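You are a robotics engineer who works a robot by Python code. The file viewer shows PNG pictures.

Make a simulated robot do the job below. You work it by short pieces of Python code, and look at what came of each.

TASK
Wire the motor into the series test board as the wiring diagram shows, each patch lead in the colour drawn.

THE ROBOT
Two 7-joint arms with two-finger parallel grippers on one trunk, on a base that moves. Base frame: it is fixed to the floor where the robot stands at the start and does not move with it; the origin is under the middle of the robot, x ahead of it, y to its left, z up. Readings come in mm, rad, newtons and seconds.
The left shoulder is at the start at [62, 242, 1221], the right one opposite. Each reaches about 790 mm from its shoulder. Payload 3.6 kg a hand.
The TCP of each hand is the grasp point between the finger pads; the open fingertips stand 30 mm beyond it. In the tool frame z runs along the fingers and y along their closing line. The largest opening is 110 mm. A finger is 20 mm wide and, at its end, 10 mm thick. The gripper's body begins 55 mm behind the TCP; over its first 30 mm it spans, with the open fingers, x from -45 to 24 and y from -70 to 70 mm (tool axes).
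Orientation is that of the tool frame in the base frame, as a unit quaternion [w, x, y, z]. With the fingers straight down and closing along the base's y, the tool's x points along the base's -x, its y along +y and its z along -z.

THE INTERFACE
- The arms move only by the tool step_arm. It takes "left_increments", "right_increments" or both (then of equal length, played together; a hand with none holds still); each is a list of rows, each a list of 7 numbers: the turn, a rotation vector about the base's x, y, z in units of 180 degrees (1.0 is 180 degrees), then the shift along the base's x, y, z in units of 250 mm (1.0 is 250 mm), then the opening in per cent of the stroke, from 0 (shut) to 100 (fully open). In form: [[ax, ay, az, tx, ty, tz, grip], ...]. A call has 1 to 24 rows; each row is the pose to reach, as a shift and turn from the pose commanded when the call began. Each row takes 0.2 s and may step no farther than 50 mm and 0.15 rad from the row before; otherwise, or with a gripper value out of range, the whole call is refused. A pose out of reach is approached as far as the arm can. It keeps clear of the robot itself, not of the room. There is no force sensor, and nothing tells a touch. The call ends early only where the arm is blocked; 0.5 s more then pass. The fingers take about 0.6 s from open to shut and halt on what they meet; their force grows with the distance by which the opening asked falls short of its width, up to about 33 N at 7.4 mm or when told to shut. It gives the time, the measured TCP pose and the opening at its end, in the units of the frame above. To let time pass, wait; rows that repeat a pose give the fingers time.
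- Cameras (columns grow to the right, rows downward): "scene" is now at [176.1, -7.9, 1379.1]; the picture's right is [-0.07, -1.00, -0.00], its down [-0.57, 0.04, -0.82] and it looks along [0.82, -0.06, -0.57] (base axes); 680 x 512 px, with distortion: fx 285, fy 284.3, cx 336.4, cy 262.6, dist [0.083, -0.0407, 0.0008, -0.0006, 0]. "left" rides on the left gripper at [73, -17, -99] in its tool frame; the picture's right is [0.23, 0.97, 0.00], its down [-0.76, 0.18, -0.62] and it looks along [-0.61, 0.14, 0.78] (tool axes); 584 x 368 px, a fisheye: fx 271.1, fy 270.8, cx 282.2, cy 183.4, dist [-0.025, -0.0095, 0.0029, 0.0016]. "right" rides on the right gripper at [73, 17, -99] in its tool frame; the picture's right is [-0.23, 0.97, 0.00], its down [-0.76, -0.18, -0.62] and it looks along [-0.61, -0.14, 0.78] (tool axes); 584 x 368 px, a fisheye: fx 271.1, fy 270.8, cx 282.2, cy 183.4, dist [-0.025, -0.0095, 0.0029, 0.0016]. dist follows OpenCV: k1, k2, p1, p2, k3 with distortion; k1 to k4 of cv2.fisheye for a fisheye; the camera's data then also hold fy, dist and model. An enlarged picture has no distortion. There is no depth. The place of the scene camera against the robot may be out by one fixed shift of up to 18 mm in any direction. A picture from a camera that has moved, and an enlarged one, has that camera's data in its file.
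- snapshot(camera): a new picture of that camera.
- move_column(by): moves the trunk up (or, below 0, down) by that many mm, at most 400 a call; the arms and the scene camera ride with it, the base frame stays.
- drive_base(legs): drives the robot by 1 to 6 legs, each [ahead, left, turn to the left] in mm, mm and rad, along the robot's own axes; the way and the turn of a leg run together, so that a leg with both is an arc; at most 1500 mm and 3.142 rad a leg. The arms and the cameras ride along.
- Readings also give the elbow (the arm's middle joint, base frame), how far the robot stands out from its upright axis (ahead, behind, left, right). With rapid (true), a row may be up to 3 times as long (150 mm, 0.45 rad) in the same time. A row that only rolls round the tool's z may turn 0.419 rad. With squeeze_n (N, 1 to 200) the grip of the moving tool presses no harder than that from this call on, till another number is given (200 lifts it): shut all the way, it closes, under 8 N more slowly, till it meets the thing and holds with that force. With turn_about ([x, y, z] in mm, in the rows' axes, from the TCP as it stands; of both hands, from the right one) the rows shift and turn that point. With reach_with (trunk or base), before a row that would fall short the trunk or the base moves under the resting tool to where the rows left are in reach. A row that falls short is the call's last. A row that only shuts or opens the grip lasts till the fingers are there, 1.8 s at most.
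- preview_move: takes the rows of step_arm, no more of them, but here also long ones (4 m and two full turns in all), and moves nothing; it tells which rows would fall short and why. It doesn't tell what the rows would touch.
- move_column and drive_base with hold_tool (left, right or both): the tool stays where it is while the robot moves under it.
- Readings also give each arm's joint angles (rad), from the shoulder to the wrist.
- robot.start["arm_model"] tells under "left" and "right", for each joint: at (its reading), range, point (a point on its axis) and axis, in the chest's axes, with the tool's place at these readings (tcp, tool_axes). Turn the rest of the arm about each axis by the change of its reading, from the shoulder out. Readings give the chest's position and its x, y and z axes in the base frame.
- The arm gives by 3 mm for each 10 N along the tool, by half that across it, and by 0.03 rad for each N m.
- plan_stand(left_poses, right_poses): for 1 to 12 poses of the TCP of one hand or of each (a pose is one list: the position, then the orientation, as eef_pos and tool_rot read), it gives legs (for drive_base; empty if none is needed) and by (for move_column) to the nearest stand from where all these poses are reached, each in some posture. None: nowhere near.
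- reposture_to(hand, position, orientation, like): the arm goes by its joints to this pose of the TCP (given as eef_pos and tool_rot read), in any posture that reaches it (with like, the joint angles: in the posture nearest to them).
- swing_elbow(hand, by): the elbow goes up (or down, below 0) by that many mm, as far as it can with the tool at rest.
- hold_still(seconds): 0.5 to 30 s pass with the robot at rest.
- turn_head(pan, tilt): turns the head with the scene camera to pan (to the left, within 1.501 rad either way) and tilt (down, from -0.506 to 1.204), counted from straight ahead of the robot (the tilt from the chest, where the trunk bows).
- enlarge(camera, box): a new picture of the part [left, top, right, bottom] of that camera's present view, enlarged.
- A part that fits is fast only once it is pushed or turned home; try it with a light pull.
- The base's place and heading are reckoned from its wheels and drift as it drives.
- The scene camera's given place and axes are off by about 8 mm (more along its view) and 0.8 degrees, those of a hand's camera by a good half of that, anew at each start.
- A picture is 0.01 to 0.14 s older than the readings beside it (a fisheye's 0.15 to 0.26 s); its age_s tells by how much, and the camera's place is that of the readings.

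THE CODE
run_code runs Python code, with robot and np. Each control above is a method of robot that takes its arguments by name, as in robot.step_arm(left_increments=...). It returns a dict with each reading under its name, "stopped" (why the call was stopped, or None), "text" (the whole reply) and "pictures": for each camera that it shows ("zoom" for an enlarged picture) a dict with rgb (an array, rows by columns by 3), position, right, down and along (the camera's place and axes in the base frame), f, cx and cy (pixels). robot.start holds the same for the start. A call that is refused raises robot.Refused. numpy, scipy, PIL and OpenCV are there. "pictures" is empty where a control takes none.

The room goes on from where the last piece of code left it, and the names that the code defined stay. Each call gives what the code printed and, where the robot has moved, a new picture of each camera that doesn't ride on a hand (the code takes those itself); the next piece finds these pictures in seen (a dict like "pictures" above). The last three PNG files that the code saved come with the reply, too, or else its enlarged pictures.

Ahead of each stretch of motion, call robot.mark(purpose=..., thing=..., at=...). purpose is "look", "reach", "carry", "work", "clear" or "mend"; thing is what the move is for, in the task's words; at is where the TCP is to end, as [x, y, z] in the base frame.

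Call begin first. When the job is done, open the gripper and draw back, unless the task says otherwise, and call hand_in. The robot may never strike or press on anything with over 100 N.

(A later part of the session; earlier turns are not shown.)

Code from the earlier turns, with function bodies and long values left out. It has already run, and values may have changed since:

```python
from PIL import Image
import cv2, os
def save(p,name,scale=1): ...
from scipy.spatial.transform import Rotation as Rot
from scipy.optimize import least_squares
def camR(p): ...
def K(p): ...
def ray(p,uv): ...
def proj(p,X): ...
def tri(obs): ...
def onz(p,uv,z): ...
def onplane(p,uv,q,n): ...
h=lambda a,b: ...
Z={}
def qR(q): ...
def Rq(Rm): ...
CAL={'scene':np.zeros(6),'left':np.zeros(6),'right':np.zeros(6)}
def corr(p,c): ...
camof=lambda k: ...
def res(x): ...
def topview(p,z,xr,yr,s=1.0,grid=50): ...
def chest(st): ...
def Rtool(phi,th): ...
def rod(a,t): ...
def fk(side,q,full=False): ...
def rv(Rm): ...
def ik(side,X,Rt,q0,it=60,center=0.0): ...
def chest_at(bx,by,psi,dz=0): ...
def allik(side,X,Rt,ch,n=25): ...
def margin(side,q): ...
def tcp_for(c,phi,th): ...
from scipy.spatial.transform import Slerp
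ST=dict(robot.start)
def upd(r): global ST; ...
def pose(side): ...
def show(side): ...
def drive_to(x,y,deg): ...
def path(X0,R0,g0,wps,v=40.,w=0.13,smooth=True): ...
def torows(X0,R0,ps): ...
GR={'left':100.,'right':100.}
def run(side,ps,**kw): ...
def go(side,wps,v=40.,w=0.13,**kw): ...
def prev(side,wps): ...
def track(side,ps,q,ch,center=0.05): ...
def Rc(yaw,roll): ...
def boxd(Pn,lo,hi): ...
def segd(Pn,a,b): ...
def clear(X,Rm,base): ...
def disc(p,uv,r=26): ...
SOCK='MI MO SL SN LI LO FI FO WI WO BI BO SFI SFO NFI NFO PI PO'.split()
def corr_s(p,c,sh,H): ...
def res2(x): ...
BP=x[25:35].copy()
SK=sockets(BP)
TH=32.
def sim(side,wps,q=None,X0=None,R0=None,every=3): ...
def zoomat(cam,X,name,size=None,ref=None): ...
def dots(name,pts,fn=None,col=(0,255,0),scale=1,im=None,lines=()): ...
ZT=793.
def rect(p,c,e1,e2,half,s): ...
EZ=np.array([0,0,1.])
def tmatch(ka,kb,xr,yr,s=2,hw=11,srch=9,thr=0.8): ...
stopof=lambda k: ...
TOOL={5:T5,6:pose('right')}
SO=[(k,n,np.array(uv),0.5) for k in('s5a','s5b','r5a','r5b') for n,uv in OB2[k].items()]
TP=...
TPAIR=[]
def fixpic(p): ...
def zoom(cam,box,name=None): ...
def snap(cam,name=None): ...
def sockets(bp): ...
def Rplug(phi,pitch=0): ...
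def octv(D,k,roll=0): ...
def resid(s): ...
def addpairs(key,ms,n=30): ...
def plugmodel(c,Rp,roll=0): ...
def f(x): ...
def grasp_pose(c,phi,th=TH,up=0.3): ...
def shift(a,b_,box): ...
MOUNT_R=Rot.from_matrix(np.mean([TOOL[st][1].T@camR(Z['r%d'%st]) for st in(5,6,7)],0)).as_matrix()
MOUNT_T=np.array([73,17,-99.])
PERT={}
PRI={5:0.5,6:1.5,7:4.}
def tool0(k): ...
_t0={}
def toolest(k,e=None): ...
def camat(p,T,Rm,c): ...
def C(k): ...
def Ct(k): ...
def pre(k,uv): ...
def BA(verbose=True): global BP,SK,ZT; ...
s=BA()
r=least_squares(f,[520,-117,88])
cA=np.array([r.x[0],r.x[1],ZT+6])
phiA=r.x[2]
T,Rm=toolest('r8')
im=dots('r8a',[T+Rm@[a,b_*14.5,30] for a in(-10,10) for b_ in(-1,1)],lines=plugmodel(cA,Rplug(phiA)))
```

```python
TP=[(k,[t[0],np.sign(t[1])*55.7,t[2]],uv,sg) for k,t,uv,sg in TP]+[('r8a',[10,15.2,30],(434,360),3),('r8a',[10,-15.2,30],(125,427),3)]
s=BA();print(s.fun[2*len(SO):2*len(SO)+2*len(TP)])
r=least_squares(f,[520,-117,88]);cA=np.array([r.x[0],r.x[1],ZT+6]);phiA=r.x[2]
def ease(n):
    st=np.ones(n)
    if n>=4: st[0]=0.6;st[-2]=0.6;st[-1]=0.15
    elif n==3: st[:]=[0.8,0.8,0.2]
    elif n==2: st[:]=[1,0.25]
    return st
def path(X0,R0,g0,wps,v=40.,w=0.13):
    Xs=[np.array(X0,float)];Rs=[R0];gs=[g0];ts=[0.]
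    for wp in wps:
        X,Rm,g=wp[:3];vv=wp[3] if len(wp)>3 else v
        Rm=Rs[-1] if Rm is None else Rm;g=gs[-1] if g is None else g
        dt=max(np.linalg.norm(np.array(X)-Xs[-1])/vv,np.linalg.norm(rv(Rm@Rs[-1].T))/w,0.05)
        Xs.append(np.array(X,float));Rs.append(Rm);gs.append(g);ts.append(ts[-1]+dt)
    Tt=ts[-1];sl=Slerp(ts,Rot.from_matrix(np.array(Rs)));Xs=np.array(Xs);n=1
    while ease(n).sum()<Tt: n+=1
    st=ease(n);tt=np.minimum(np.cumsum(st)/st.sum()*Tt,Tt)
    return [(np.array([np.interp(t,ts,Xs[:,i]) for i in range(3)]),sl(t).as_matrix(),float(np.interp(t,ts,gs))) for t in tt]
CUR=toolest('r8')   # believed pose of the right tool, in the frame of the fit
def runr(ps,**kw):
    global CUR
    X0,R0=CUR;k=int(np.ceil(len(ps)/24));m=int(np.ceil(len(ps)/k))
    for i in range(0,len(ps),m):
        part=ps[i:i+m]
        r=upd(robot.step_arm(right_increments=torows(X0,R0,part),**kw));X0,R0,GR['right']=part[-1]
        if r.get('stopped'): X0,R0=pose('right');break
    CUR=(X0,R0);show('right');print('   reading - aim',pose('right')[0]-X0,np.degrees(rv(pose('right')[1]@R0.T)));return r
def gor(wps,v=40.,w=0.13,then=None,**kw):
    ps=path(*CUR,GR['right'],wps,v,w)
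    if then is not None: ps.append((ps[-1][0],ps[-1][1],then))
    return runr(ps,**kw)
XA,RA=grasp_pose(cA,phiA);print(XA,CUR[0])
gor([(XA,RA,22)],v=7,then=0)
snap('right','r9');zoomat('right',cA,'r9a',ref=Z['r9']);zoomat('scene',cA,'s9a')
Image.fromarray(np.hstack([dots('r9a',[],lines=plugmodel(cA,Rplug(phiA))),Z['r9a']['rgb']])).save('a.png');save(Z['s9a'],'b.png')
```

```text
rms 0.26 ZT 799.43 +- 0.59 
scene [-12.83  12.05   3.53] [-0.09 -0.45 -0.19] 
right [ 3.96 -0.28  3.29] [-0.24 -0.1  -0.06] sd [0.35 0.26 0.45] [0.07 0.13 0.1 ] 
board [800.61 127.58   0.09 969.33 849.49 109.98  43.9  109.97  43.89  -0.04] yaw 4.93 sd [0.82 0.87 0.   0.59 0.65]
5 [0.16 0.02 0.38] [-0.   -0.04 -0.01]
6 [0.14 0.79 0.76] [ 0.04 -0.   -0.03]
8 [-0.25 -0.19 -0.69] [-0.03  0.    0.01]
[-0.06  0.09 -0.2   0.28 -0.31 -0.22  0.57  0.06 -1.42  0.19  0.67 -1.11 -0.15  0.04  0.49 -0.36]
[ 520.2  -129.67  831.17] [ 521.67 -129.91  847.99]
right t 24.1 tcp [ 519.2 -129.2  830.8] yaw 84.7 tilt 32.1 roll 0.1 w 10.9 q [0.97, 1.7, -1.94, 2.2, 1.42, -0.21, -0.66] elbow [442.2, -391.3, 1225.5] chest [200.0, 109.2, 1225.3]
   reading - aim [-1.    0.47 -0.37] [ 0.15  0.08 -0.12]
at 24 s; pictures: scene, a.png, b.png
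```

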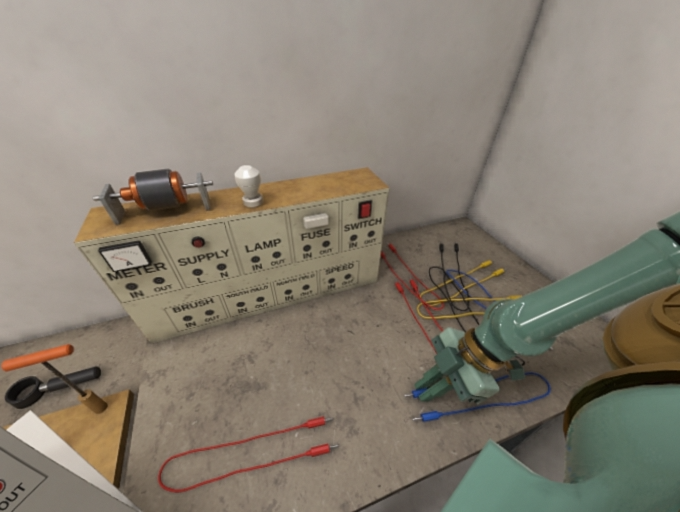

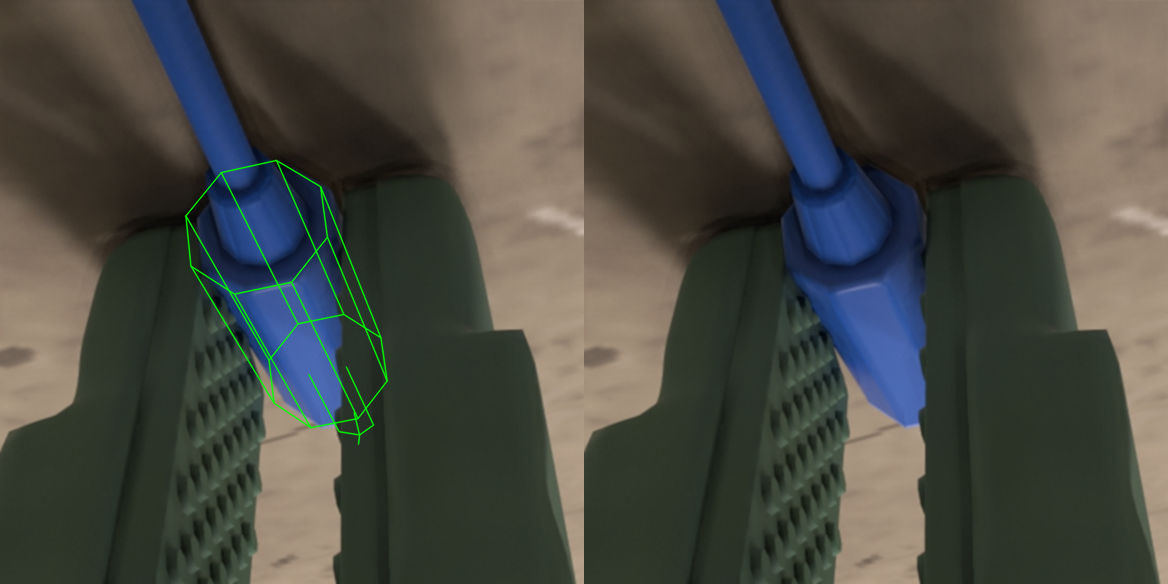

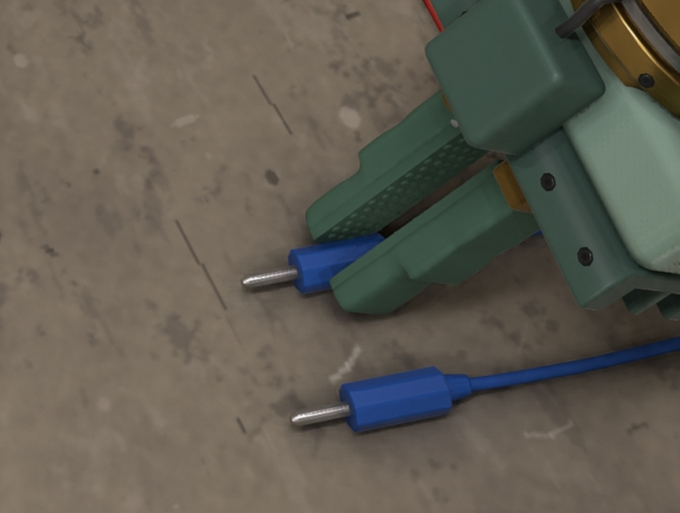

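```python
from scipy.ndimage import map_coordinates
PD=[11.9,14.8]   # across flats, half length (as seen, edges rounded)
def hidden(o,Pn,lo,hi):
    d=Pn-o;d=np.where(np.abs(d)<1e-9,1e-9,d);t0=(np.array(lo)-o)/d;t1=(np.array(hi)-o)/d
    a=np.minimum(t0,t1).max(1);b_=np.maximum(t0,t1).min(1);return (a<b_)&(a<1)&(b_>0)
def edges(c,Rp,o):
    D,Lh=PD;ol=Rp.T@(o-c);V=[octv(D,k) for k in range(8)];ex=np.array([Lh,0,0.])
    nf=[(V[k]+V[(k+1)%8])/2 for k in range(8)];vis=[(ol-m)@m/np.linalg.norm(m)/np.linalg.norm(ol)>0.03 for m in nf];rear=ol[0]<-Lh-3;front=ol[0]>Lh+3;E=[]
    for k in range(8):
        a,b_=V[k],V[(k+1)%8]
        if vis[k] or vis[k-1]: E.append((a-ex,a+ex,8,1.0 if vis[k]!=vis[k-1] else 0.4))
        if vis[k] or rear: E.append((a-ex,b_-ex,4,1.0 if vis[k]!=rear else 0.7))
        if vis[k] or front: E.append((a+ex,b_+ex,4,1.0 if vis[k]!=front else 0.7))
    Pn=[];Tn=[];W=[]
    for a,b_,n,w in E:
        for t in np.linspace(0.2,0.8,n): Pn.append(a+t*(b_-a));Tn.append((b_-a)/np.linalg.norm(b_-a));W.append(w)
    Pn=np.array(Pn);ok=~hidden(ol,Pn,[-24,-3.6,-3.6],[-15.3,3.6,3.6])&~hidden(ol,Pn,[-70,-2.6,-5],[-23,2.6,2.6])&~hidden(ol,Pn,[15.3,-2.3,-2.3],[33,2.3,2.3])
    return Pn[ok],np.array(Tn)[ok],np.array(W)[ok]
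def fitplug(cams,c0,Rp0,sig,occ=None,srch=(14,9,5,3,2.5)):
    """sig: priors on shift (3, in the plug's axes) and turn (3, degrees)"""
    x=np.zeros(6);sig=np.array(sig,float)*[1,1,1,*[np.pi/180]*3]
    pz=lambda x:(c0+Rp0@x[:3],Rp0@cv2.Rodrigues(x[3:].copy())[0])
    ims=[np.sqrt(cv2.GaussianBlur(p['rgb'].astype(np.float32),(0,0),1.0)+4) for p in cams]
    for sr in srch:
        c,Rp=pz(x);M=[]
        for p,im in zip(cams,ims):
            Pn,Tn,W=edges(c,Rp,p['position'])
            if occ is not None: k=~occ(p['position'],c+Pn@Rp.T);Pn,Tn,W=Pn[k],Tn[k],W[k]
            u=proj(p,c+Pn@Rp.T);t=proj(p,c+(Pn+.1*Tn)@Rp.T)-u;t/=np.linalg.norm(t,axis=1)[:,None];n=t[:,::-1]*[1,-1]
            ss=np.arange(-sr-.5,sr+.51,.5);pr=0
            for dt in(-2,0,2):
                q=u[:,None]+ss[None,:,None]*n[:,None]+dt*t[:,None];pr=pr+np.stack([map_coordinates(im[...,i],[q[...,1],q[...,0]],order=1,mode='nearest') for i in range(3)],-1)
            d=pr[:,2:]-pr[:,:-2];g=np.linalg.norm(d,axis=2)+1.5*np.linalg.norm(d-d.mean(2,keepdims=True),axis=2);s_=ss[1:-1]
            i=(g*np.exp(-.5*(s_/(1.2*sr))**2)).argmax(1);gm=g[np.arange(len(i)),i];good=(i>0)&(i<len(s_)-1)
            M.append((p,Pn,u+s_[i][:,None]*n,n,W*good*np.sqrt(np.clip(gm/np.percentile(gm,70),0,1))))
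        def fr(x):
            c,Rp=pz(x);return np.concatenate([w*((proj(p,c+Pn@Rp.T)-m)*n).sum(1)/1.5 for p,Pn,m,n,w in M])
        wts=1
        for _ in range(3):
            r=least_squares(lambda x:np.r_[fr(x)*wts,x/sig],x);x=r.x;wts=1/np.sqrt(1+(fr(x)/(0.2*sr+.3))**2)
    return (*pz(x),np.sqrt(np.mean(fr(x)**2))*1.5)
def draw(p,c,Rp,pts=(),occ=None,gain=1.0):
    im=np.clip(p['rgb']*gain,0,255).astype(np.uint8);f=lambda X:tuple(int(round(a*16)) for a in proj(p,X))
    Pn,_,_=edges(c,Rp,p['position']);Wd=c+Pn@Rp.T
    if occ is not None: Wd=Wd[~occ(p['position'],Wd)]
    for X in Wd: cv2.circle(im,f(X),16,(0,255,0),-1,cv2.LINE_AA,4)
    cv2.circle(im,f(c+Rp@[33,0,0]),40,(255,0,255),1,cv2.LINE_AA,4)
    for X in pts: cv2.circle(im,f(X),28,(0,255,255),-1,cv2.LINE_AA,4)
    return im
occF=lambda o,Pn:hidden(o,Pn,[-11,5.0,-55],[11,17,30.8])&~((np.abs(Pn[:,1])<5)&(Pn[:,0]>11))
def ang(Rp): u=Rp[:,0];return np.degrees([np.arctan2(u[1],u[0]),np.arcsin(u[2]),np.arcsin(Rp[2,1])])
c,Rp,e=fitplug([C('r8a')],cA,Rplug(phiA),[3,3,3,3,3,3]);print('on bench',c,ang(Rp),e,cA);im1=draw(C('r8a'),c,Rp)
c,Rp,e=fitplug([C('r6a')],cA,Rplug(phiA),[3,3,3,3,3,3]);print('on bench',c,ang(Rp),e)
RH0=Rtool(0,TH).T   # plug axes in the tool frame, as planned
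c,Rp,e=fitplug([Ct('r9a')],np.array([0,0,30.]),RH0,[2,1,2,3,3,2],occF);print('in hand',c,ang(RH0.T@Rp),e,'tip',c+33*Rp[:,0])
Image.fromarray(np.hstack([im1,draw(Ct('r9a'),c,Rp,occ=occF)])).save('a.png')
```

```text
on bench [ 521.95 -112.7   804.62] [85.13  0.37  0.27] 0.38349311286228727 [ 521.63 -113.83  805.43]
on bench [ 522.05 -112.45  804.  ] [85.16  0.49 -1.22] 0.34414185532249314
in hand [-1.31 -0.1  31.34] [1.06 0.92 0.78] 0.4505674572346918 tip [-29.56   0.51  48.37]
at 24 s; pictures: a.png
```

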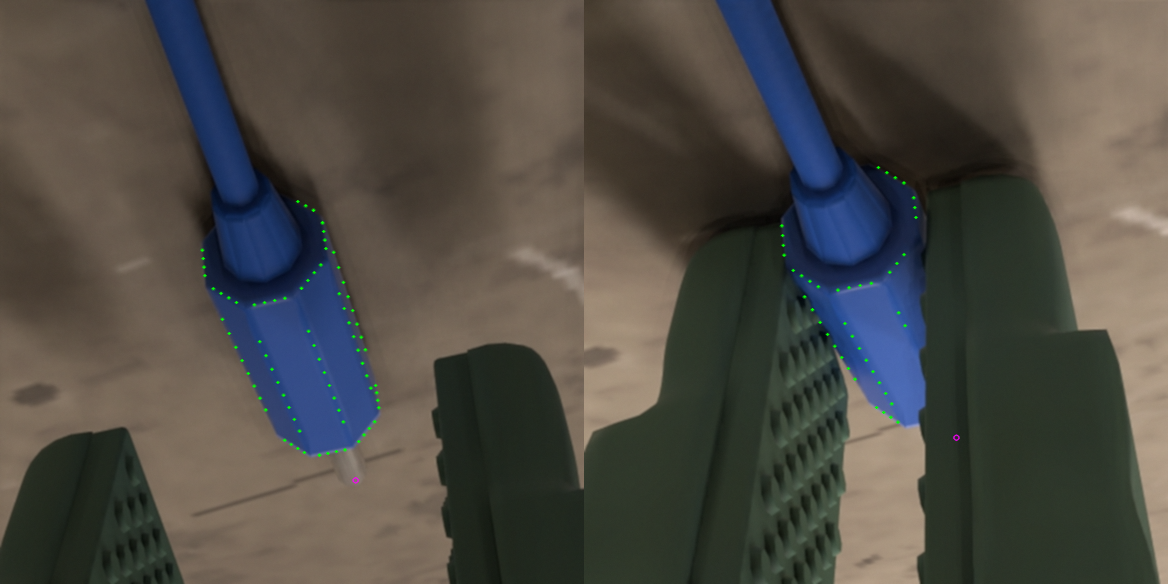

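```python
for D,Lh in[(11.78,14.65),(11.78,14.85),(11.78,14.5)]:
    PD[:]=[D,Lh];o=[]
    for k in('r8a','r6a'):
        c,Rp,e=fitplug([C(k)],cA,Rplug(phiA),[3,3,3,3,3,3]);o.append((c.round(2).tolist(),ang(Rp).round(2).tolist(),round(e,2)))
    c,Rp,e=fitplug([Ct('r9a')],np.array([0,0,30.]),RH0,[2,1,2,3,3,2],occF);print(PD,o,'\n   hand',c,ang(RH0.T@Rp),round(e,2),'tip',c+33*Rp[:,0])
zoom('right',[110,0,400,200],'r9c')
for ka,kb,xr,yr in[('r9c','r8c',(440,640),(-220,0)),('r9c','s6a',(440,640),(-200,0))]: addpairs((ka,kb),tmatch(ka,kb,xr,yr,hw=7,srch=5,thr=0.7))
s=BA();T,Rm=toolest('r9');print(T,CUR[0])
print('tip by scene camera, in tool',Rm.T@(onz(C('s9a'),(242.5,284),ZT+6)-T))
print('front face by scene camera, in tool',Rm.T@(onz(C('s9a'),(296,273),ZT+6)-T))
```

```text
[11.78, 14.65] [([521.67, -113.88, 805.45], [85.14, 0.41, 0.41], np.float64(0.39)), ([521.9, -113.35, 804.93], [85.18, 0.72, -1.42], np.float64(0.34))] 
   hand [-0.62  0.07 30.18] [0.94 0.82 0.63] 0.43 tip [-28.85   0.61  47.26]
[11.78, 14.85] [([521.7, -113.77, 805.38], [85.01, -0.06, 0.34], np.float64(0.42)), ([521.94, -113.09, 804.65], [85.08, 0.09, -1.27], np.float64(0.34))] 
   hand [-0.81 -0.   30.52] [0.78 0.48 0.63] 0.39 tip [-28.94   0.45  47.77]
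[11.78, 14.5] [([521.65, -113.96, 805.51], [85.23, 0.77, 0.22], np.float64(0.35)), ([521.71, -114.05, 805.63], [85.23, 0.97, -1.1], np.float64(0.37))] 
   hand [-0.56  0.07 30.1 ] [1.01 1.05 0.49] 0.42 tip [-28.86   0.65  47.07]
r9c r8c 191 median shift [ 0.02 -0.18  0.  ] sd [0.17 0.24 0.  ]
r9c s6a 153 median shift [-0.06 -0.17  0.  ] sd [0.17 0.18 0.  ]
rms 0.24 ZT 799.44 +- 0.49 
scene [-12.87  12.01   3.51] [-0.09 -0.45 -0.19] 
right [ 3.98 -0.22  3.3 ] [-0.21 -0.1  -0.06] sd [0.35 0.24 0.44] [0.06 0.13 0.09] 
board [800.57 127.55   0.09 969.31 849.46 109.98  43.89 109.97  43.89  -0.04] yaw 4.92 sd [0.76 0.82 0.   0.52 0.56]
5 [0.18 0.04 0.4 ] [ 0.   -0.05 -0.  ]
6 [0.07 0.77 0.76] [ 0.07 -0.01 -0.02]
8 [-0.33 -0.19 -0.68] [-0.03 -0.01  0.01]
9 [ 0.05 -0.02 -0.03] [-0.03  0.02 -0.01]
[ 519.4  -130.01  830.69] [ 520.2  -129.67  831.17]
tip by scene camera, in tool [-28.17   1.15  47.44]
front face by scene camera, in tool [-13.18   0.75  38.05]
at 24 s; pictures: 093_zoom.png
```

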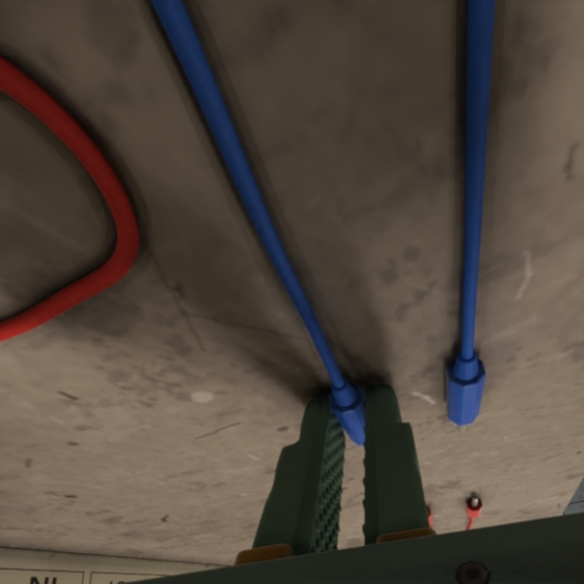

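```python
PD[:]=[11.76,14.85]
def inhand(k,c0=None,R0=None):
    c,Rp,e=fitplug([Ct(k)],np.array([-0.5,0,30.3]) if c0 is None else c0,RH0 if R0 is None else R0,[2,0.5,2,3,3,1],occF)
    print('in hand',c,'yaw,pitch,roll',ang(RH0.T@Rp),'rms %.2f'%e,'tip',c+33*Rp[:,0]);return c,Rp
HC,HR=inhand('r9a')
def normal(): return np.array([np.cos(BP[2]),np.sin(BP[2]),0])
def at_socket(n,gap,dy=0,dz=0,dp=0):
    """tool pose that puts the held pin's tip `gap` mm before socket n, along its axis"""
    yw,pt,_=ang(RH0.T@HR);Rt=Rtool(np.degrees(BP[2])-yw,TH-pt+dp);nb=normal()
    return SK[n]-gap*nb+dy*np.cross(EZ,nb)+dz*EZ-Rt@(HC+33*HR[:,0]),Rt
CUR=toolest('r9');X,Rm=CUR
XI,RI=at_socket('NFO',14)
wps=[(X+[4,14,40],Rm,0,25),(np.array([600,-30,900.]),Rtool(50,TH),0),(XI-45*normal()+[0,0,8],RI,0),(XI,RI,0,20)]
sim('right',wps);prev('right',wps)
robot.mark(purpose="carry",thing="blue patch lead",at=XI.round().tolist())
gor(wps,v=42,w=0.14)
def settle(): upd(robot.hold_still(seconds=0.5))
settle()
snap('right','r10');snap('scene','s10');save(Z['r10'],'a.png',2)
zoomat('right',CUR[0]+CUR[1]@HC,'r10a',ref=Z['r10']);zoomat('scene',SK['NFO'],'s10a',ref=Z['s10'])
HC,HR=inhand('r10a');save(Z['s10a'],'b.png')
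```

```text
in hand [-0.73 -0.01 30.41] yaw,pitch,roll [0.62 0.36 0.51] rms 0.43 tip [-28.82   0.35  47.72]
[ 523. -117.  867.] [0.99, 1.77, -1.85, 2.31, 1.45, -0.34, -0.57] True [ 428. -395. 1240.]
[568. -65. 888.] [1.2, 1.65, -1.9, 2.4, 0.8, -0.57, 0.61] True [ 455. -384. 1214.]
[616. -19. 897.] [1.25, 1.42, -1.83, 2.39, 0.71, -0.98, 1.36] True [ 513. -346. 1185.]
[662.  15. 889.] [1.24, 1.17, -1.74, 2.25, 0.84, -1.34, 1.86] True [ 561. -291. 1155.]
[711.  43. 881.] [1.25, 0.97, -1.67, 2.03, 1.01, -1.54, 2.13] True [ 590. -238. 1136.]
[744.  46. 875.] [1.25, 0.94, -1.64, 1.9, 1.01, -1.45, 2.01] True [ 593. -230. 1134.]
every row is in reach
right t 27.8 tcp [744.9  45.6 875.6] yaw 4.2 tilt 31.4 roll 0.1 w 10.9 q [1.38, 0.93, -1.78, 1.92, 1.03, -1.41, 2.06] elbow [600.5, -227.7, 1147.9] chest [202.9, 109.0, 1221.8]
   reading - aim [ 1.09 -0.08  0.63] [ 0.11  0.29 -0.1 ]
in hand [-0.13  0.13 29.51] yaw,pitch,roll [ 0.29 -0.69  0.52] rms 0.45 tip [-27.9    0.3   47.34]
at 28 s; pictures: scene, a.png, b.png
```

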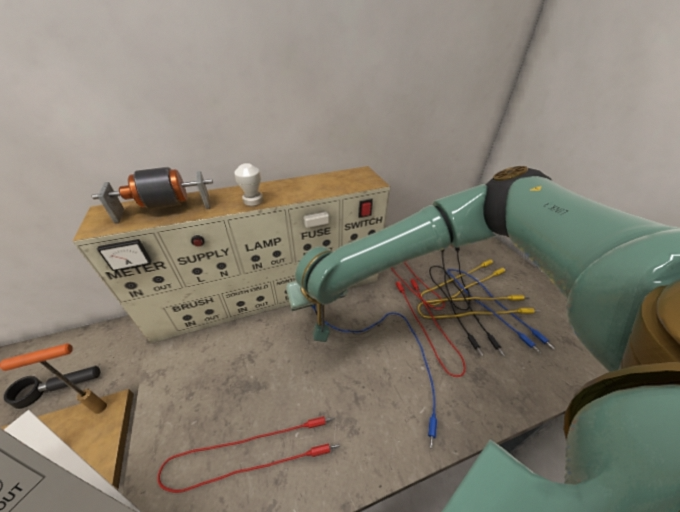

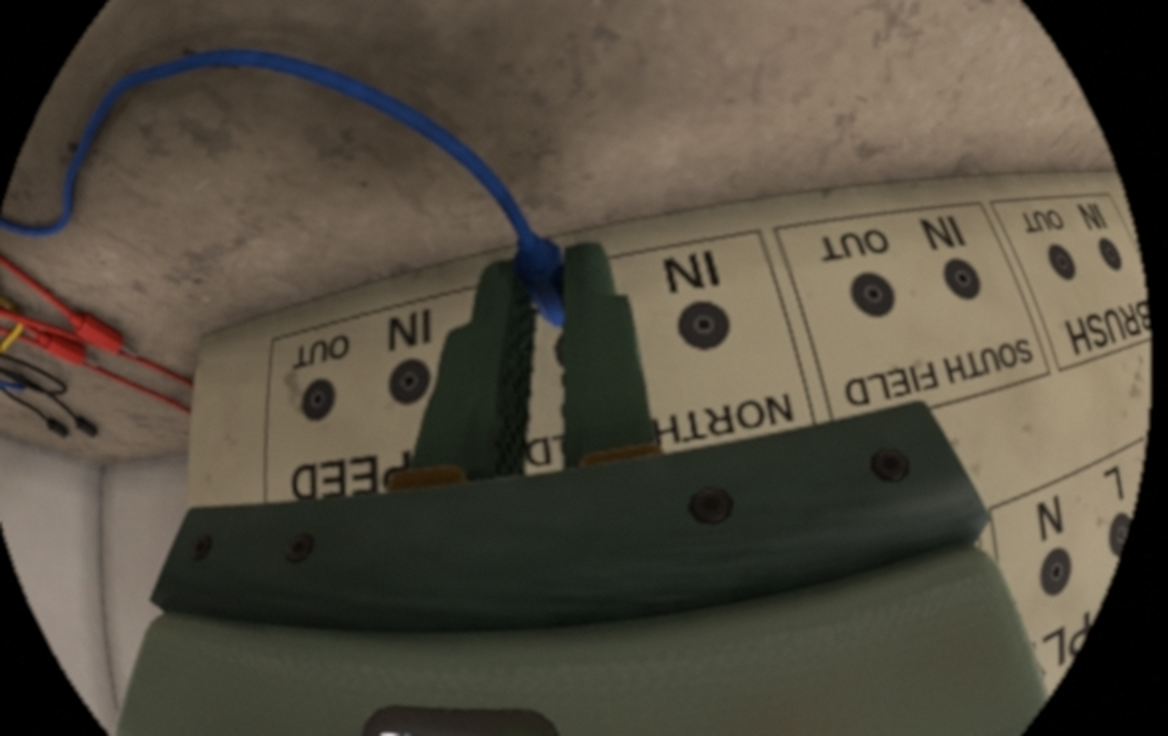

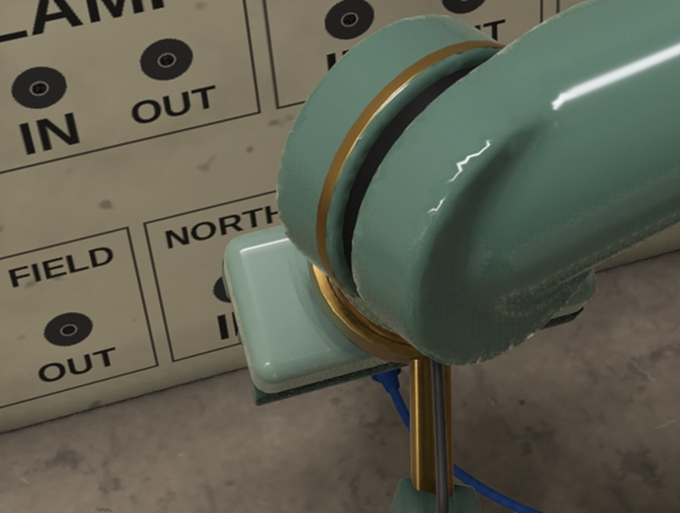

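```python
def gripocc(k,W,w=5.0):
    T,Rm=toolest(k);Pt=(np.atleast_2d(W)-T)@Rm;o=Ct(k)['position']
    return hidden(o,Pt,[-11.5,-w-16,-55],[11.5,w+16,31.5])|hidden(o,Pt,[-45,-72,-120],[23,72,-52])
def circfit(p,X,r0=9.5,sr=2.5):
    nb=normal();e1=np.cross(EZ,nb);g=cv2.GaussianBlur(p['rgb'].astype(np.float32).mean(2),(0,0),1);c=np.zeros(2);a=np.radians(np.arange(0,360,5));d=np.stack([np.cos(a),np.sin(a)],1);r=r0
    for s_ in(sr,1.2,0.7):
        rr=np.arange(r-s_,r+s_,0.04);Q=c+d[:,None]*rr[None,:,None];uv=proj(p,(X+Q[...,:1]*e1+Q[...,1:]*EZ).reshape(-1,3))
        v=map_coordinates(g,[uv[:,1],uv[:,0]],order=1,mode='nearest').reshape(len(a),-1);gr=v[:,6:]-v[:,:-6];i=gr.argmax(1);gm=gr.max(1);ok=(gm>0.55*np.percentile(gm,80))&(i>0)&(i<gr.shape[1]-1)
        if ok.sum()<15: return None
        pts=(c+d*rr[i+3][:,None])[ok]
        f=least_squares(lambda x:np.r_[np.linalg.norm(pts-x[:2],axis=1)-x[2],0.5*(x[2]-r0)],[*c,r],loss='cauchy',f_scale=0.15);c=f.x[:2];r=f.x[2]
    return c,r,(np.abs(f.fun[:-1])<0.15).sum()/len(a)
def seesockets(st,sel=None,add=True):
    k0='r%d'%st;p=C(k0);out=[]
    for n in (sel or SOCK):
        d=SK[n]-p['position'];dist=np.linalg.norm(d);u=proj(p,SK[n])
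        if d@p['along']/dist<0.62 or dist>330 or not(12<u[1]<350) or gripocc(k0,SK[n])[0]: continue
        k=k0+'_'+n;l=np.clip(u[0]-49,0,584-98);t=np.clip(u[1]-49,0,368-98);zoom('right',[l,t,l+98,t+98],k);r=circfit(C(k),SK[n])
        if r is None: continue
        print('  ',n,r[0],'r %.2f seen %.2f'%r[1:])
        if r[2]>0.55: out.append((k,n,proj(C(k),SK[n]+r[0][0]*np.cross(EZ,normal())+r[0][1]*EZ),0.6/r[2]**2))
    if add: SO.extend(out)
    return out
o=seesockets(10);s=BA();resid(s)
def where(n,k):
    T,Rm=toolest(k);nb=normal();d=T+Rm@(HC+33*HR[:,0])-SK[n];a=ang(Rm@HR)
    print('tip from',n,': gap %.2f left %.2f up %.2f | yaw err %.2f pitch %.2f'%(-d@nb,d@np.cross(EZ,nb),d[2],a[0]-np.degrees(BP[2]),a[1]))
where('NFO','r10');T,Rm=toolest('r10')
Image.fromarray(np.hstack([draw(Ct('r10a'),HC,HR,pts=[Rm.T@(SK['NFO']+9.5*(np.cos(a)*EZ+np.sin(a)*np.cross(EZ,normal()))-T) for a in np.arange(0,6.28,.3)],occ=occF,gain=1.5),Z['r10_NFI']['rgb']])).save('a.png')
```

```text
SFI [-1.5   0.83] r 9.04 seen 0.93
   SFO [-1.18  0.77] r 9.06 seen 0.93
   NFI [-0.75  0.68] r 9.09 seen 0.92
   PI [-0.09  0.51] r 9.07 seen 0.96
   PO [0.22 0.52] r 9.07 seen 0.99
rms 0.25 ZT 799.55 +- 0.45 
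scene [-13.23  11.81   3.59] [-0.08 -0.38 -0.15] 
right [ 4.1  -0.22  3.11] [-0.23 -0.17 -0.03] sd [0.29 0.24 0.42] [0.06 0.1  0.07] 
board [801.07 127.1    0.08 969.46 849.63 109.99  43.9  109.97  43.88  -0.01] yaw 4.85 sd [0.6  0.51 0.   0.45 0.47]
6 [0.2  0.76 0.82] [ 0.06 -0.01 -0.03]
8 [-0.17 -0.2  -0.64] [-0.03 -0.01  0.  ]
9 [ 0.2  -0.03  0.02] [-0.03  0.03 -0.02]
10 [-0.56  0.08 -0.1 ] [-0.05  0.    0.02]
r6b s6a [-0.01 -0.01] [0.03 0.03] 0.10383082406288224
r6b r5c [-0.    0.05] [0.09 0.05] 0.24259285736377478
r5c s5c [0.01 0.03] [0.09 0.07] 0.2547871420262027
r8c r6b [-0.    0.03] [0.1  0.08] 0.24461128980510694
r8c s6a [ 0.02 -0.03] [0.07 0.08] 0.2521773724368188
r9c r8c [0.01 0.  ] [0.07 0.06] 0.1937150513170991
r9c s6a [-0.01 -0.  ] [0.05 0.07] 0.20882463919843985
r10_NFI [-0.03 -0.07] [0. 0.]
r10_PI [0.11 0.24] [0. 0.]
r10_PO [-0.13 -0.09] [0. 0.]
r10_SFI [ 0.04 -0.12] [0. 0.]
r10_SFO [ 0.02 -0.1 ] [0. 0.]
r5a [-0.11  0.05] [0.06 0.07]
r5b [ 0.03 -0.01] [0.04 0.05]
r6c [ 0.13 -0.04] [0.14 0.11]
s5a [-0.01 -0.03] [0.06 0.02]
s5b [-0.02  0.04] [0.05 0.05]
[-0.16  0.04 -0.25  0.2  -0.07 -0.17  0.79  0.06 -1.66  0.29  0.41 -1.03 -0.17  0.04  0.66 -0.32]
tip from NFO : gap 15.38 left 0.63 up -0.43 | yaw err -0.24 pitch -1.34
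at 28 s; pictures: a.png
```

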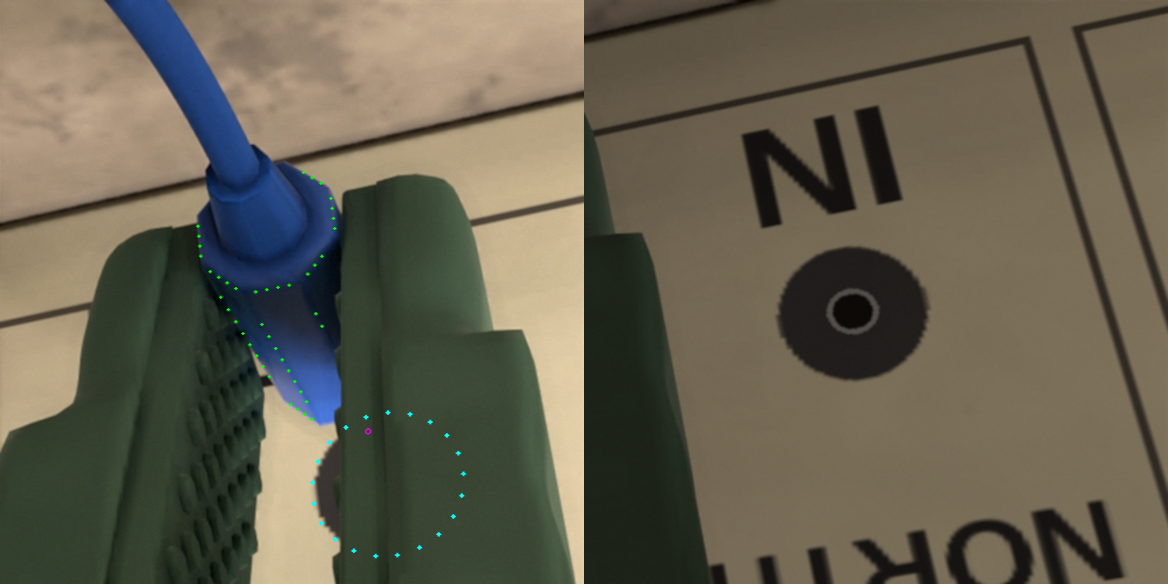

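```python
def locate(st,verbose=True):
    """place the right tool at this stop against the panel's sockets"""
    o=seesockets(st,add=False);k0='r%d'%st
    def f(e):
        T,Rm=toolest(k0,e);return np.concatenate([(proj(camat(Z[k],T,Rm,CAL['right']),SK[n])-uv)/s for k,n,uv,s in o]+[e/np.repeat([1.0,0.002],3)])
    r=least_squares(f,PERT.get(st,np.zeros(6)),x_scale='jac',loss='soft_l1');PERT[st]=r.x
    print('  located by',len(o),'sockets',r.x[:3],np.degrees(r.x[3:]),'rms %.2f'%np.sqrt(np.mean(r.fun**2)));return o
def circfit(p,X,r0=9.06,sr=3.0,_f=circfit): return _f(p,X,r0,sr)
def check(st,n,showim=True):
    global HC,HR,CUR
    k='r%d'%st;snap('right',k);zoomat('right',CUR[0]+CUR[1]@HC,k+'a',ref=Z[k]);HC,HR=inhand(k+'a',HC,RH0);o=locate(st);where(n,k)
    T,Rm=toolest(k);print('  tool - aim',T-CUR[0],np.degrees(rv(Rm@CUR[1].T)))
    if showim: Image.fromarray(np.hstack([draw(Ct(k+'a'),HC,HR,pts=[Rm.T@(SK[n]+9.06*(np.cos(a)*EZ+np.sin(a)*np.cross(EZ,normal()))-T) for a in np.arange(0,6.28,.3)],occ=occF,gain=1.5),cv2.resize(Z[k]['rgb'],(927,584),interpolation=cv2.INTER_CUBIC)])).save('a.png')
    return o
CUR=toolest('r10');XI,RI=at_socket('NFO',2.5,dp=-0.3)
robot.mark(purpose="work",thing="blue plug into NORTH FIELD OUT",at=at_socket('NFO',-18)[0].round().tolist())
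gor([(XI,RI,0)],v=6);settle()
o=check(11,'NFO')
```

```text
right t 29.5 tcp [756.4  44.7 875. ] yaw 4.3 tilt 32.4 roll 0.1 w 10.9 q [1.38, 0.92, -1.79, 1.87, 1.01, -1.37, 2.04] elbow [603.8, -222.9, 1152.1] chest [201.7, 108.4, 1224.2]
   reading - aim [ 0.05 -1.36  0.35] [ 0.06 -0.02 -0.25]
in hand [ 0.04  0.32 28.79] yaw,pitch,roll [0.77 0.12 0.87] rms 0.48 tip [-27.98   0.76  46.22]
   SFI [-0.32 -0.  ] r 9.09 seen 0.99
   SFO [-0.3 -0. ] r 9.11 seen 0.92
   NFI [-0.26  0.03] r 9.14 seen 0.93
   PI [-0.17  0.19] r 9.13 seen 0.97
   PO [-0.26  0.18] r 9.11 seen 0.97
  located by 5 sockets [-0.08  0.21 -0.07] [0.05 0.01 0.01] rms 0.25
tip from NFO : gap 2.69 left 0.02 up 0.85 | yaw err 0.21 pitch 0.58
  tool - aim [ 0.34 -0.24 -0.19] [ 0.13 -0.06 -0.27]
at 30 s; pictures: scene, a.png
```

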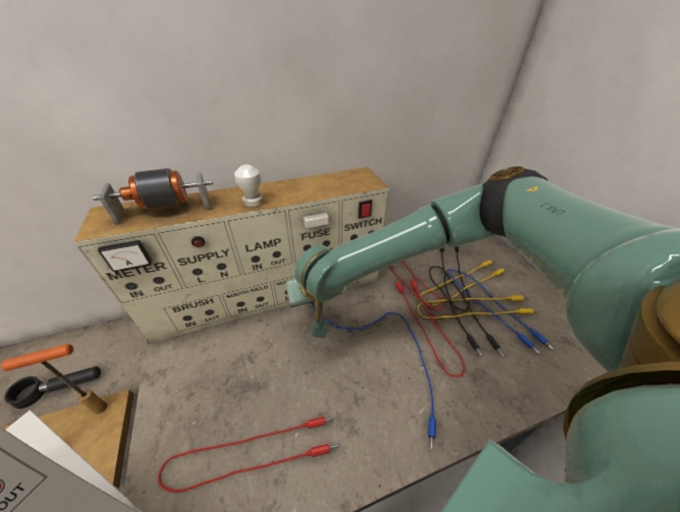

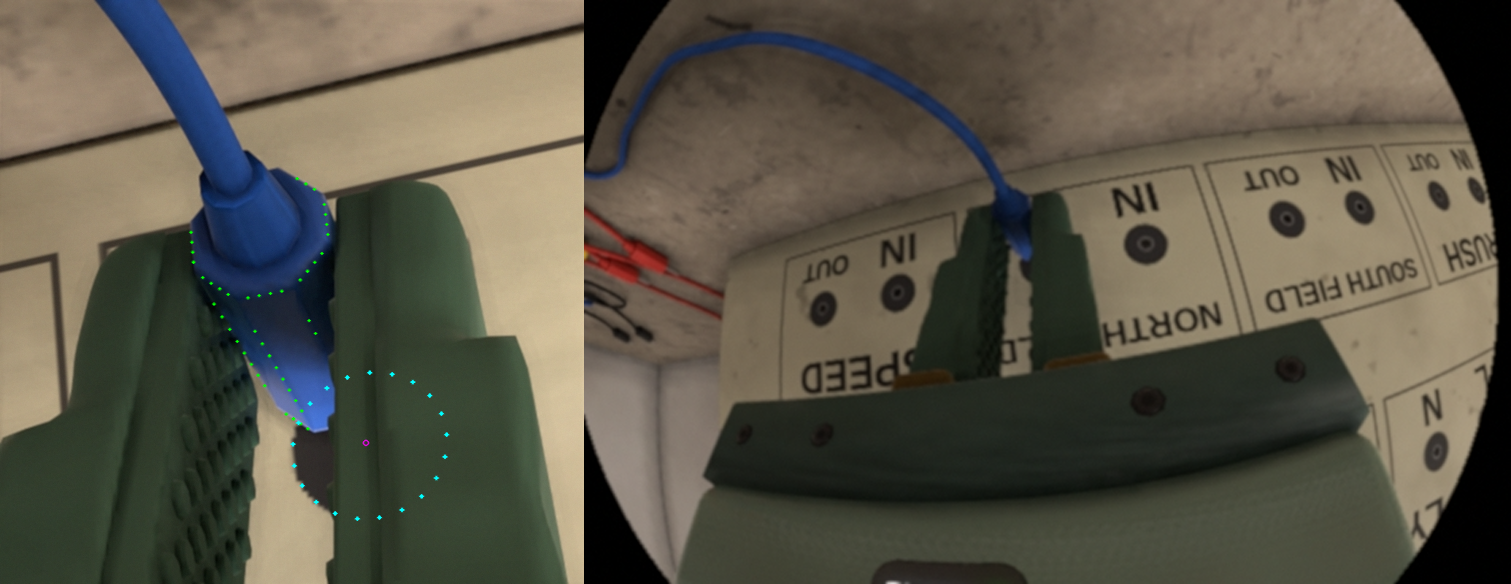

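```python
def same(k,ref='r9a'):
    a,b_=Z[k],Z[ref];s=a['f']/b_['f'];M=np.array([[s,0,a['cx']-s*b_['cx']],[0,s,a['cy']-s*b_['cy']]])
    return cv2.warpAffine(a['rgb'],M,(584,584),flags=cv2.INTER_CUBIC|cv2.WARP_INVERSE_MAP)
ims=[]
for k in('r9a','r10a','r11a'):
    im=same(k)[140:450,180:370];im=(255*(im/255.)**0.6).astype(np.uint8);im=cv2.resize(im,None,fx=2.5,fy=2.5,interpolation=cv2.INTER_CUBIC)
    for v in(100,380,715): im[v,::3]=(255,255,0)
    ims.append(im)
Image.fromarray(np.hstack(ims)).save('a.png')
occF=lambda o,Pn:hidden(o,Pn,[-10.3,5.3,-55],[10.3,17,30.3])&~((np.abs(Pn[:,1])<5.2)&(Pn[:,0]>10))
for k in('r9a','r10a','r11a'):
    c,Rp,e=fitplug([Ct(k)],np.array([-0.5,0,30.3]),RH0,[2,0.03,2,3,3,0.1],occF);print(k,c,ang(RH0.T@Rp),round(e,2),c+33*Rp[:,0])
```

```text
r9a [-0.42 -0.   29.99] [ 0.03 -0.01  0.66] 0.55 [-28.4    0.02  47.48]
r10a [-0.22 -0.   29.77] [ 0.03 -0.55  0.27] 0.45 [-28.04   0.02  47.52]
r11a [-0.31  0.   29.73] [ 0.03 -0.28  0.24] 0.59 [-28.21   0.02  47.35]
at 30 s; pictures: a.png
```

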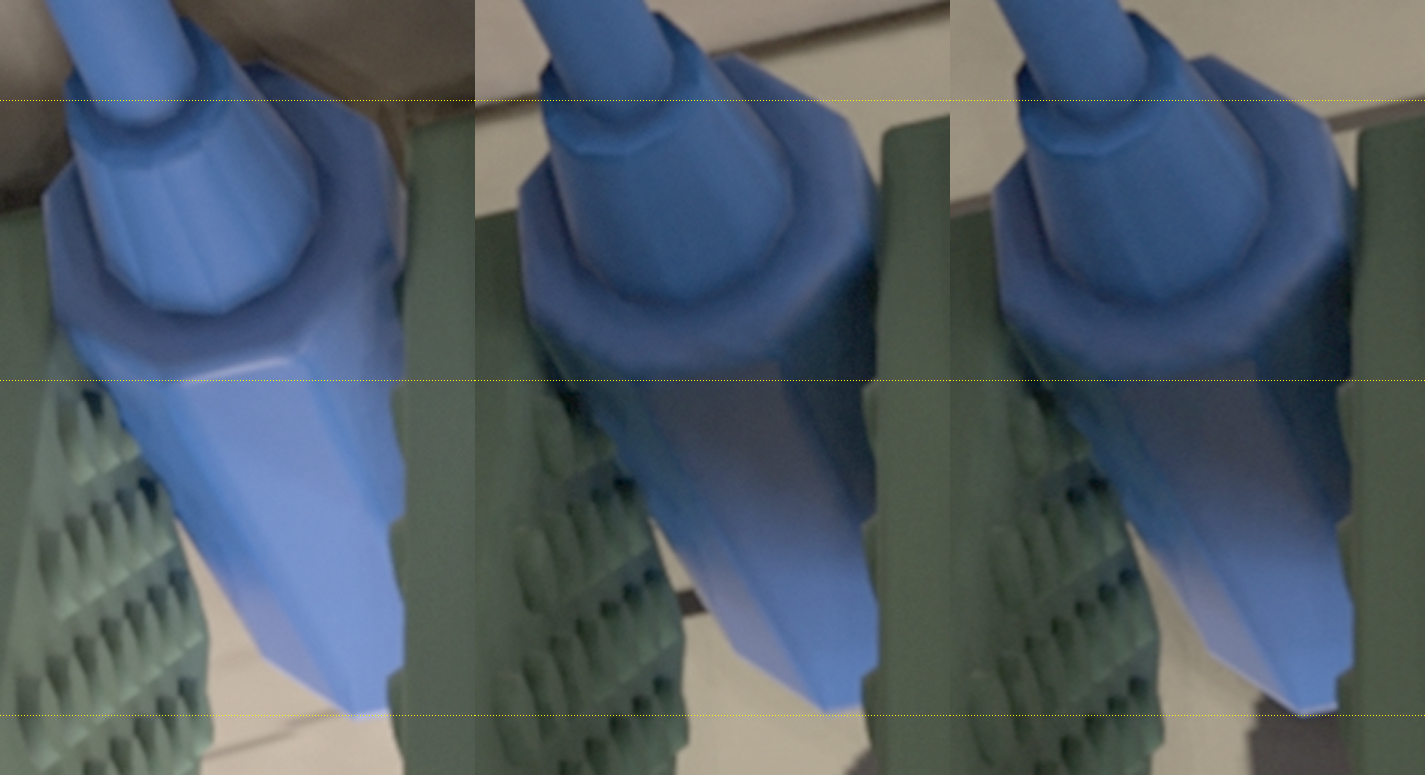

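```python
RH1=RH0@rod([0,0,1],np.radians(0.35))
def inhand(k,c0=None,R0=None):
    c0=np.array([-0.3,0.03,30.0]) if c0 is None else np.array([c0[0],0.03,c0[2]])
    c,Rp,e=fitplug([Ct(k)],c0,RH1,[2,0.03,2,3,3,0.1],occF)
    print('in hand',c,'yaw,pitch,roll',ang(RH0.T@Rp),'rms %.2f'%e,'tip',c+33*Rp[:,0]);return c,Rp
HC,HR=inhand('r11a');where('NFO','r11');CUR=toolest('r11')
X1,RI=at_socket('NFO',1.0);X2,_=at_socket('NFO',-6)
runr([(X1,RI,0),(X1+(X2-X1)*0.35,RI,0),(X1+(X2-X1)*0.7,RI,0),(X2,RI,0)]);settle()
o=check(12,'NFO')
```

```text
in hand [-0.31  0.03 29.73] yaw,pitch,roll [ 0.36 -0.1   0.43] rms 0.45 tip [-28.27   0.24  47.27]
tip from NFO : gap 1.88 left -0.51 up 0.12 | yaw err -0.20 pitch 0.36
right t 31.0 tcp [761.8  45.6 875.3] yaw 4.7 tilt 32.3 roll -0.5 w 10.9 q [1.38, 0.91, -1.78, 1.84, 1.02, -1.36, 2.0] elbow [605.3, -221.4, 1149.7] chest [201.3, 108.3, 1224.3]
   reading - aim [-2.86 -1.29  0.65] [-0.52 -0.22  0.25]
in hand [-0.29  0.03 29.62] yaw,pitch,roll [0.36 0.15 0.64] rms 0.49 tip [-28.32   0.24  47.03]
   SFI [-0.41  0.53] r 9.09 seen 0.97
   SFO [-0.45  0.51] r 9.13 seen 0.93
   NFI [-0.52  0.53] r 9.15 seen 0.92
   PI [-0.56  0.53] r 9.12 seen 0.99
   PO [-0.56  0.56] r 9.10 seen 0.99
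  located by 5 sockets [ 0.04  0.55 -0.57] [-0.    0.   -0.02] rms 0.21
tip from NFO : gap -4.70 left -0.17 up 0.19 | yaw err 0.23 pitch 0.53
  tool - aim [-1.32 -0.29 -0.28] [-0.4  -0.32  0.22]
at 31 s; pictures: scene, a.png
```

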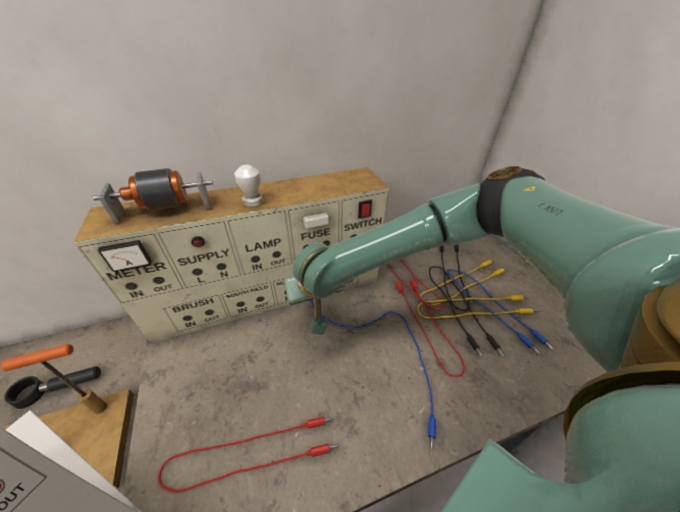

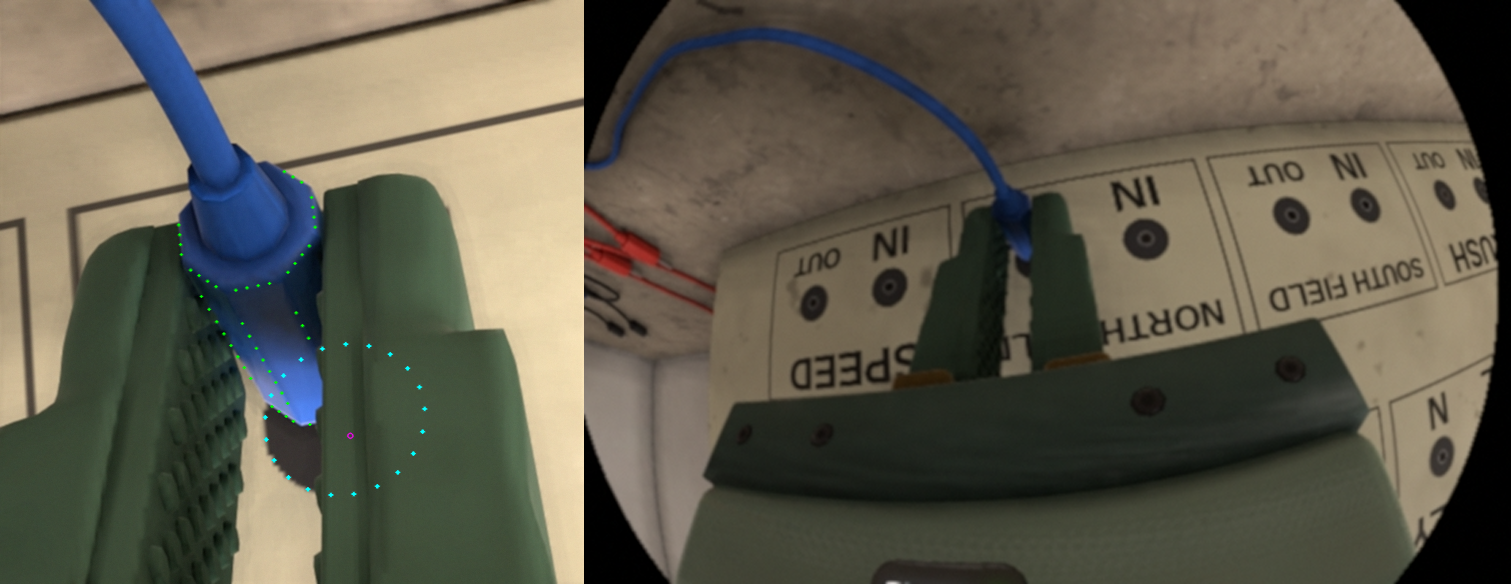

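```python
X,Rm=CUR;nb=normal()
gor([(X+15*nb,Rm,0)],v=5);settle()
o=check(13,'NFO')
```

```text
right t 32.7 tcp [777.6  46.6 874.3] yaw 4.8 tilt 31.9 roll -0.4 w 10.8 q [1.39, 0.9, -1.78, 1.78, 1.04, -1.33, 1.95] elbow [607.1, -217.1, 1150.1] chest [200.6, 109.3, 1224.5]
   reading - aim [-2.01 -1.55 -0.35] [-0.42  0.15  0.28]
in hand [-0.38  0.03 29.66] yaw,pitch,roll [0.34 0.39 0.23] rms 0.46 tip [-28.49   0.23  46.96]
   SFI [-1.02 -1.11] r 9.04 seen 0.93
   SFO [-0.81 -1.21] r 9.08 seen 0.93
   NFI [-0.52 -1.2 ] r 9.11 seen 0.92
   PI [-0.03 -1.3 ] r 9.09 seen 0.99
   PO [ 0.18 -1.24] r 9.08 seen 0.97
  located by 5 sockets [-0.66  0.36  1.54] [-0.02 -0.    0.  ] rms 0.47
tip from NFO : gap -17.84 left 0.02 up 0.39 | yaw err 0.22 pitch 0.32
  tool - aim [-3.09 -0.25  0.16] [-0.44  0.14  0.23]
at 33 s; pictures: scene, a.png
```

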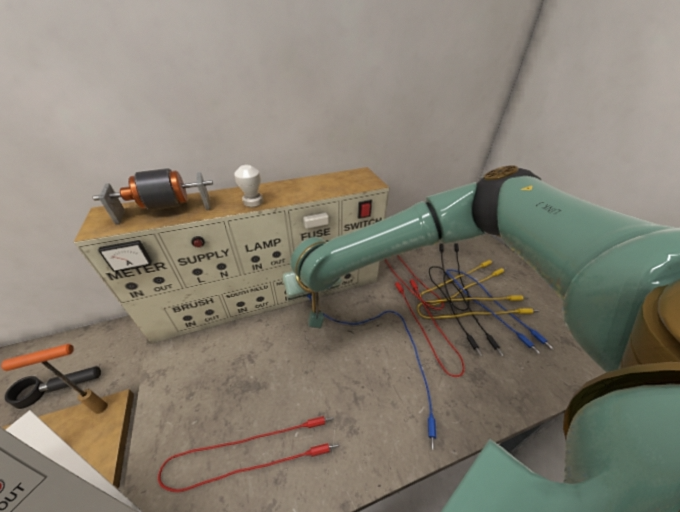

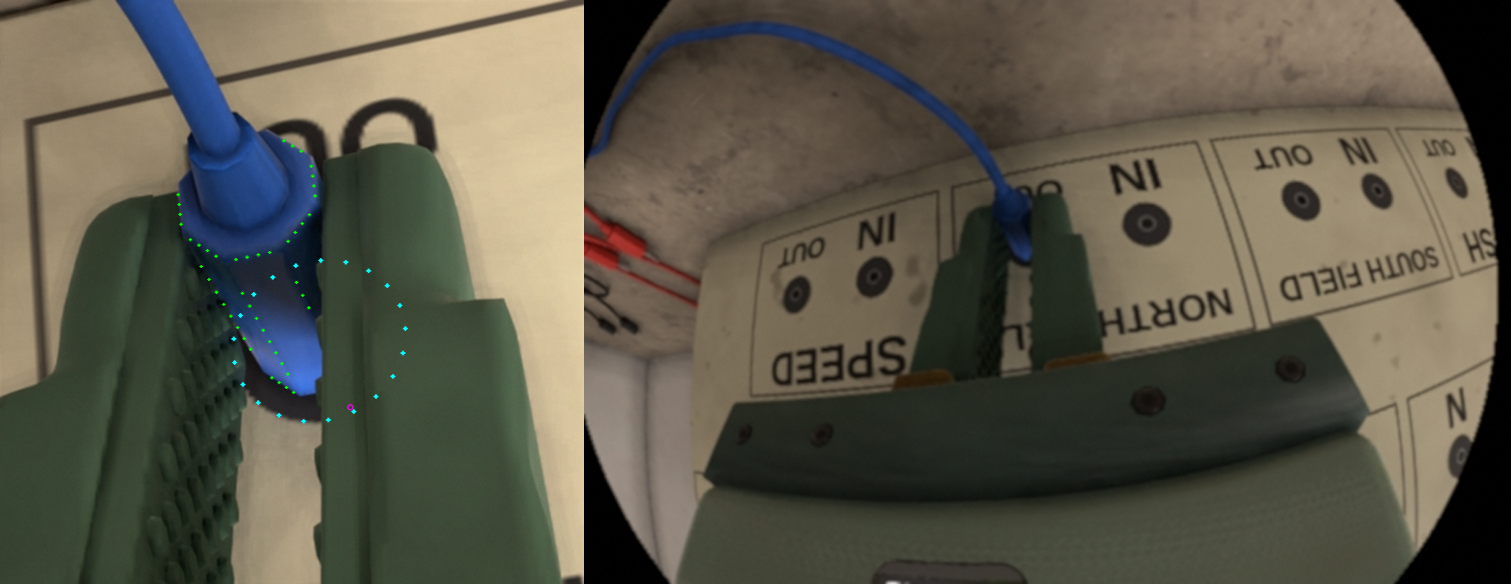

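```python
X,Rm=CUR
runr([(X-2.5*nb,Rm,0),(X-4.2*nb,Rm,0)]);settle()
o=check(14,'NFO')
```

```text
right t 33.9 tcp [777.5  46.5 874.1] yaw 4.7 tilt 32.2 roll -0.4 w 10.8 q [1.38, 0.9, -1.78, 1.79, 1.03, -1.33, 1.96] elbow [604.0, -218.1, 1151.4] chest [203.2, 110.3, 1223.4]
   reading - aim [ 2.08 -1.3  -0.55] [-0.38 -0.1   0.17]
in hand [-0.45  0.03 29.73] yaw,pitch,roll [0.33 0.46 0.25] rms 0.47 tip [-28.57   0.23  46.99]
   SFI [-1.36 -0.05] r 9.05 seen 0.97
   SFO [-1.18 -0.12] r 9.09 seen 0.93
   NFI [-0.99 -0.16] r 9.13 seen 0.92
   PI [-0.9  -0.23] r 9.12 seen 0.96
   PO [-0.97 -0.25] r 9.12 seen 0.97
  located by 5 sockets [-0.25  0.9   0.27] [ 0.   -0.    0.08] rms 0.32
tip from NFO : gap -17.96 left 0.06 up 0.48 | yaw err 0.28 pitch 0.72
  tool - aim [ 0.99  0.05 -0.06] [-0.33 -0.18  0.31]
at 34 s; pictures: scene, a.png
```

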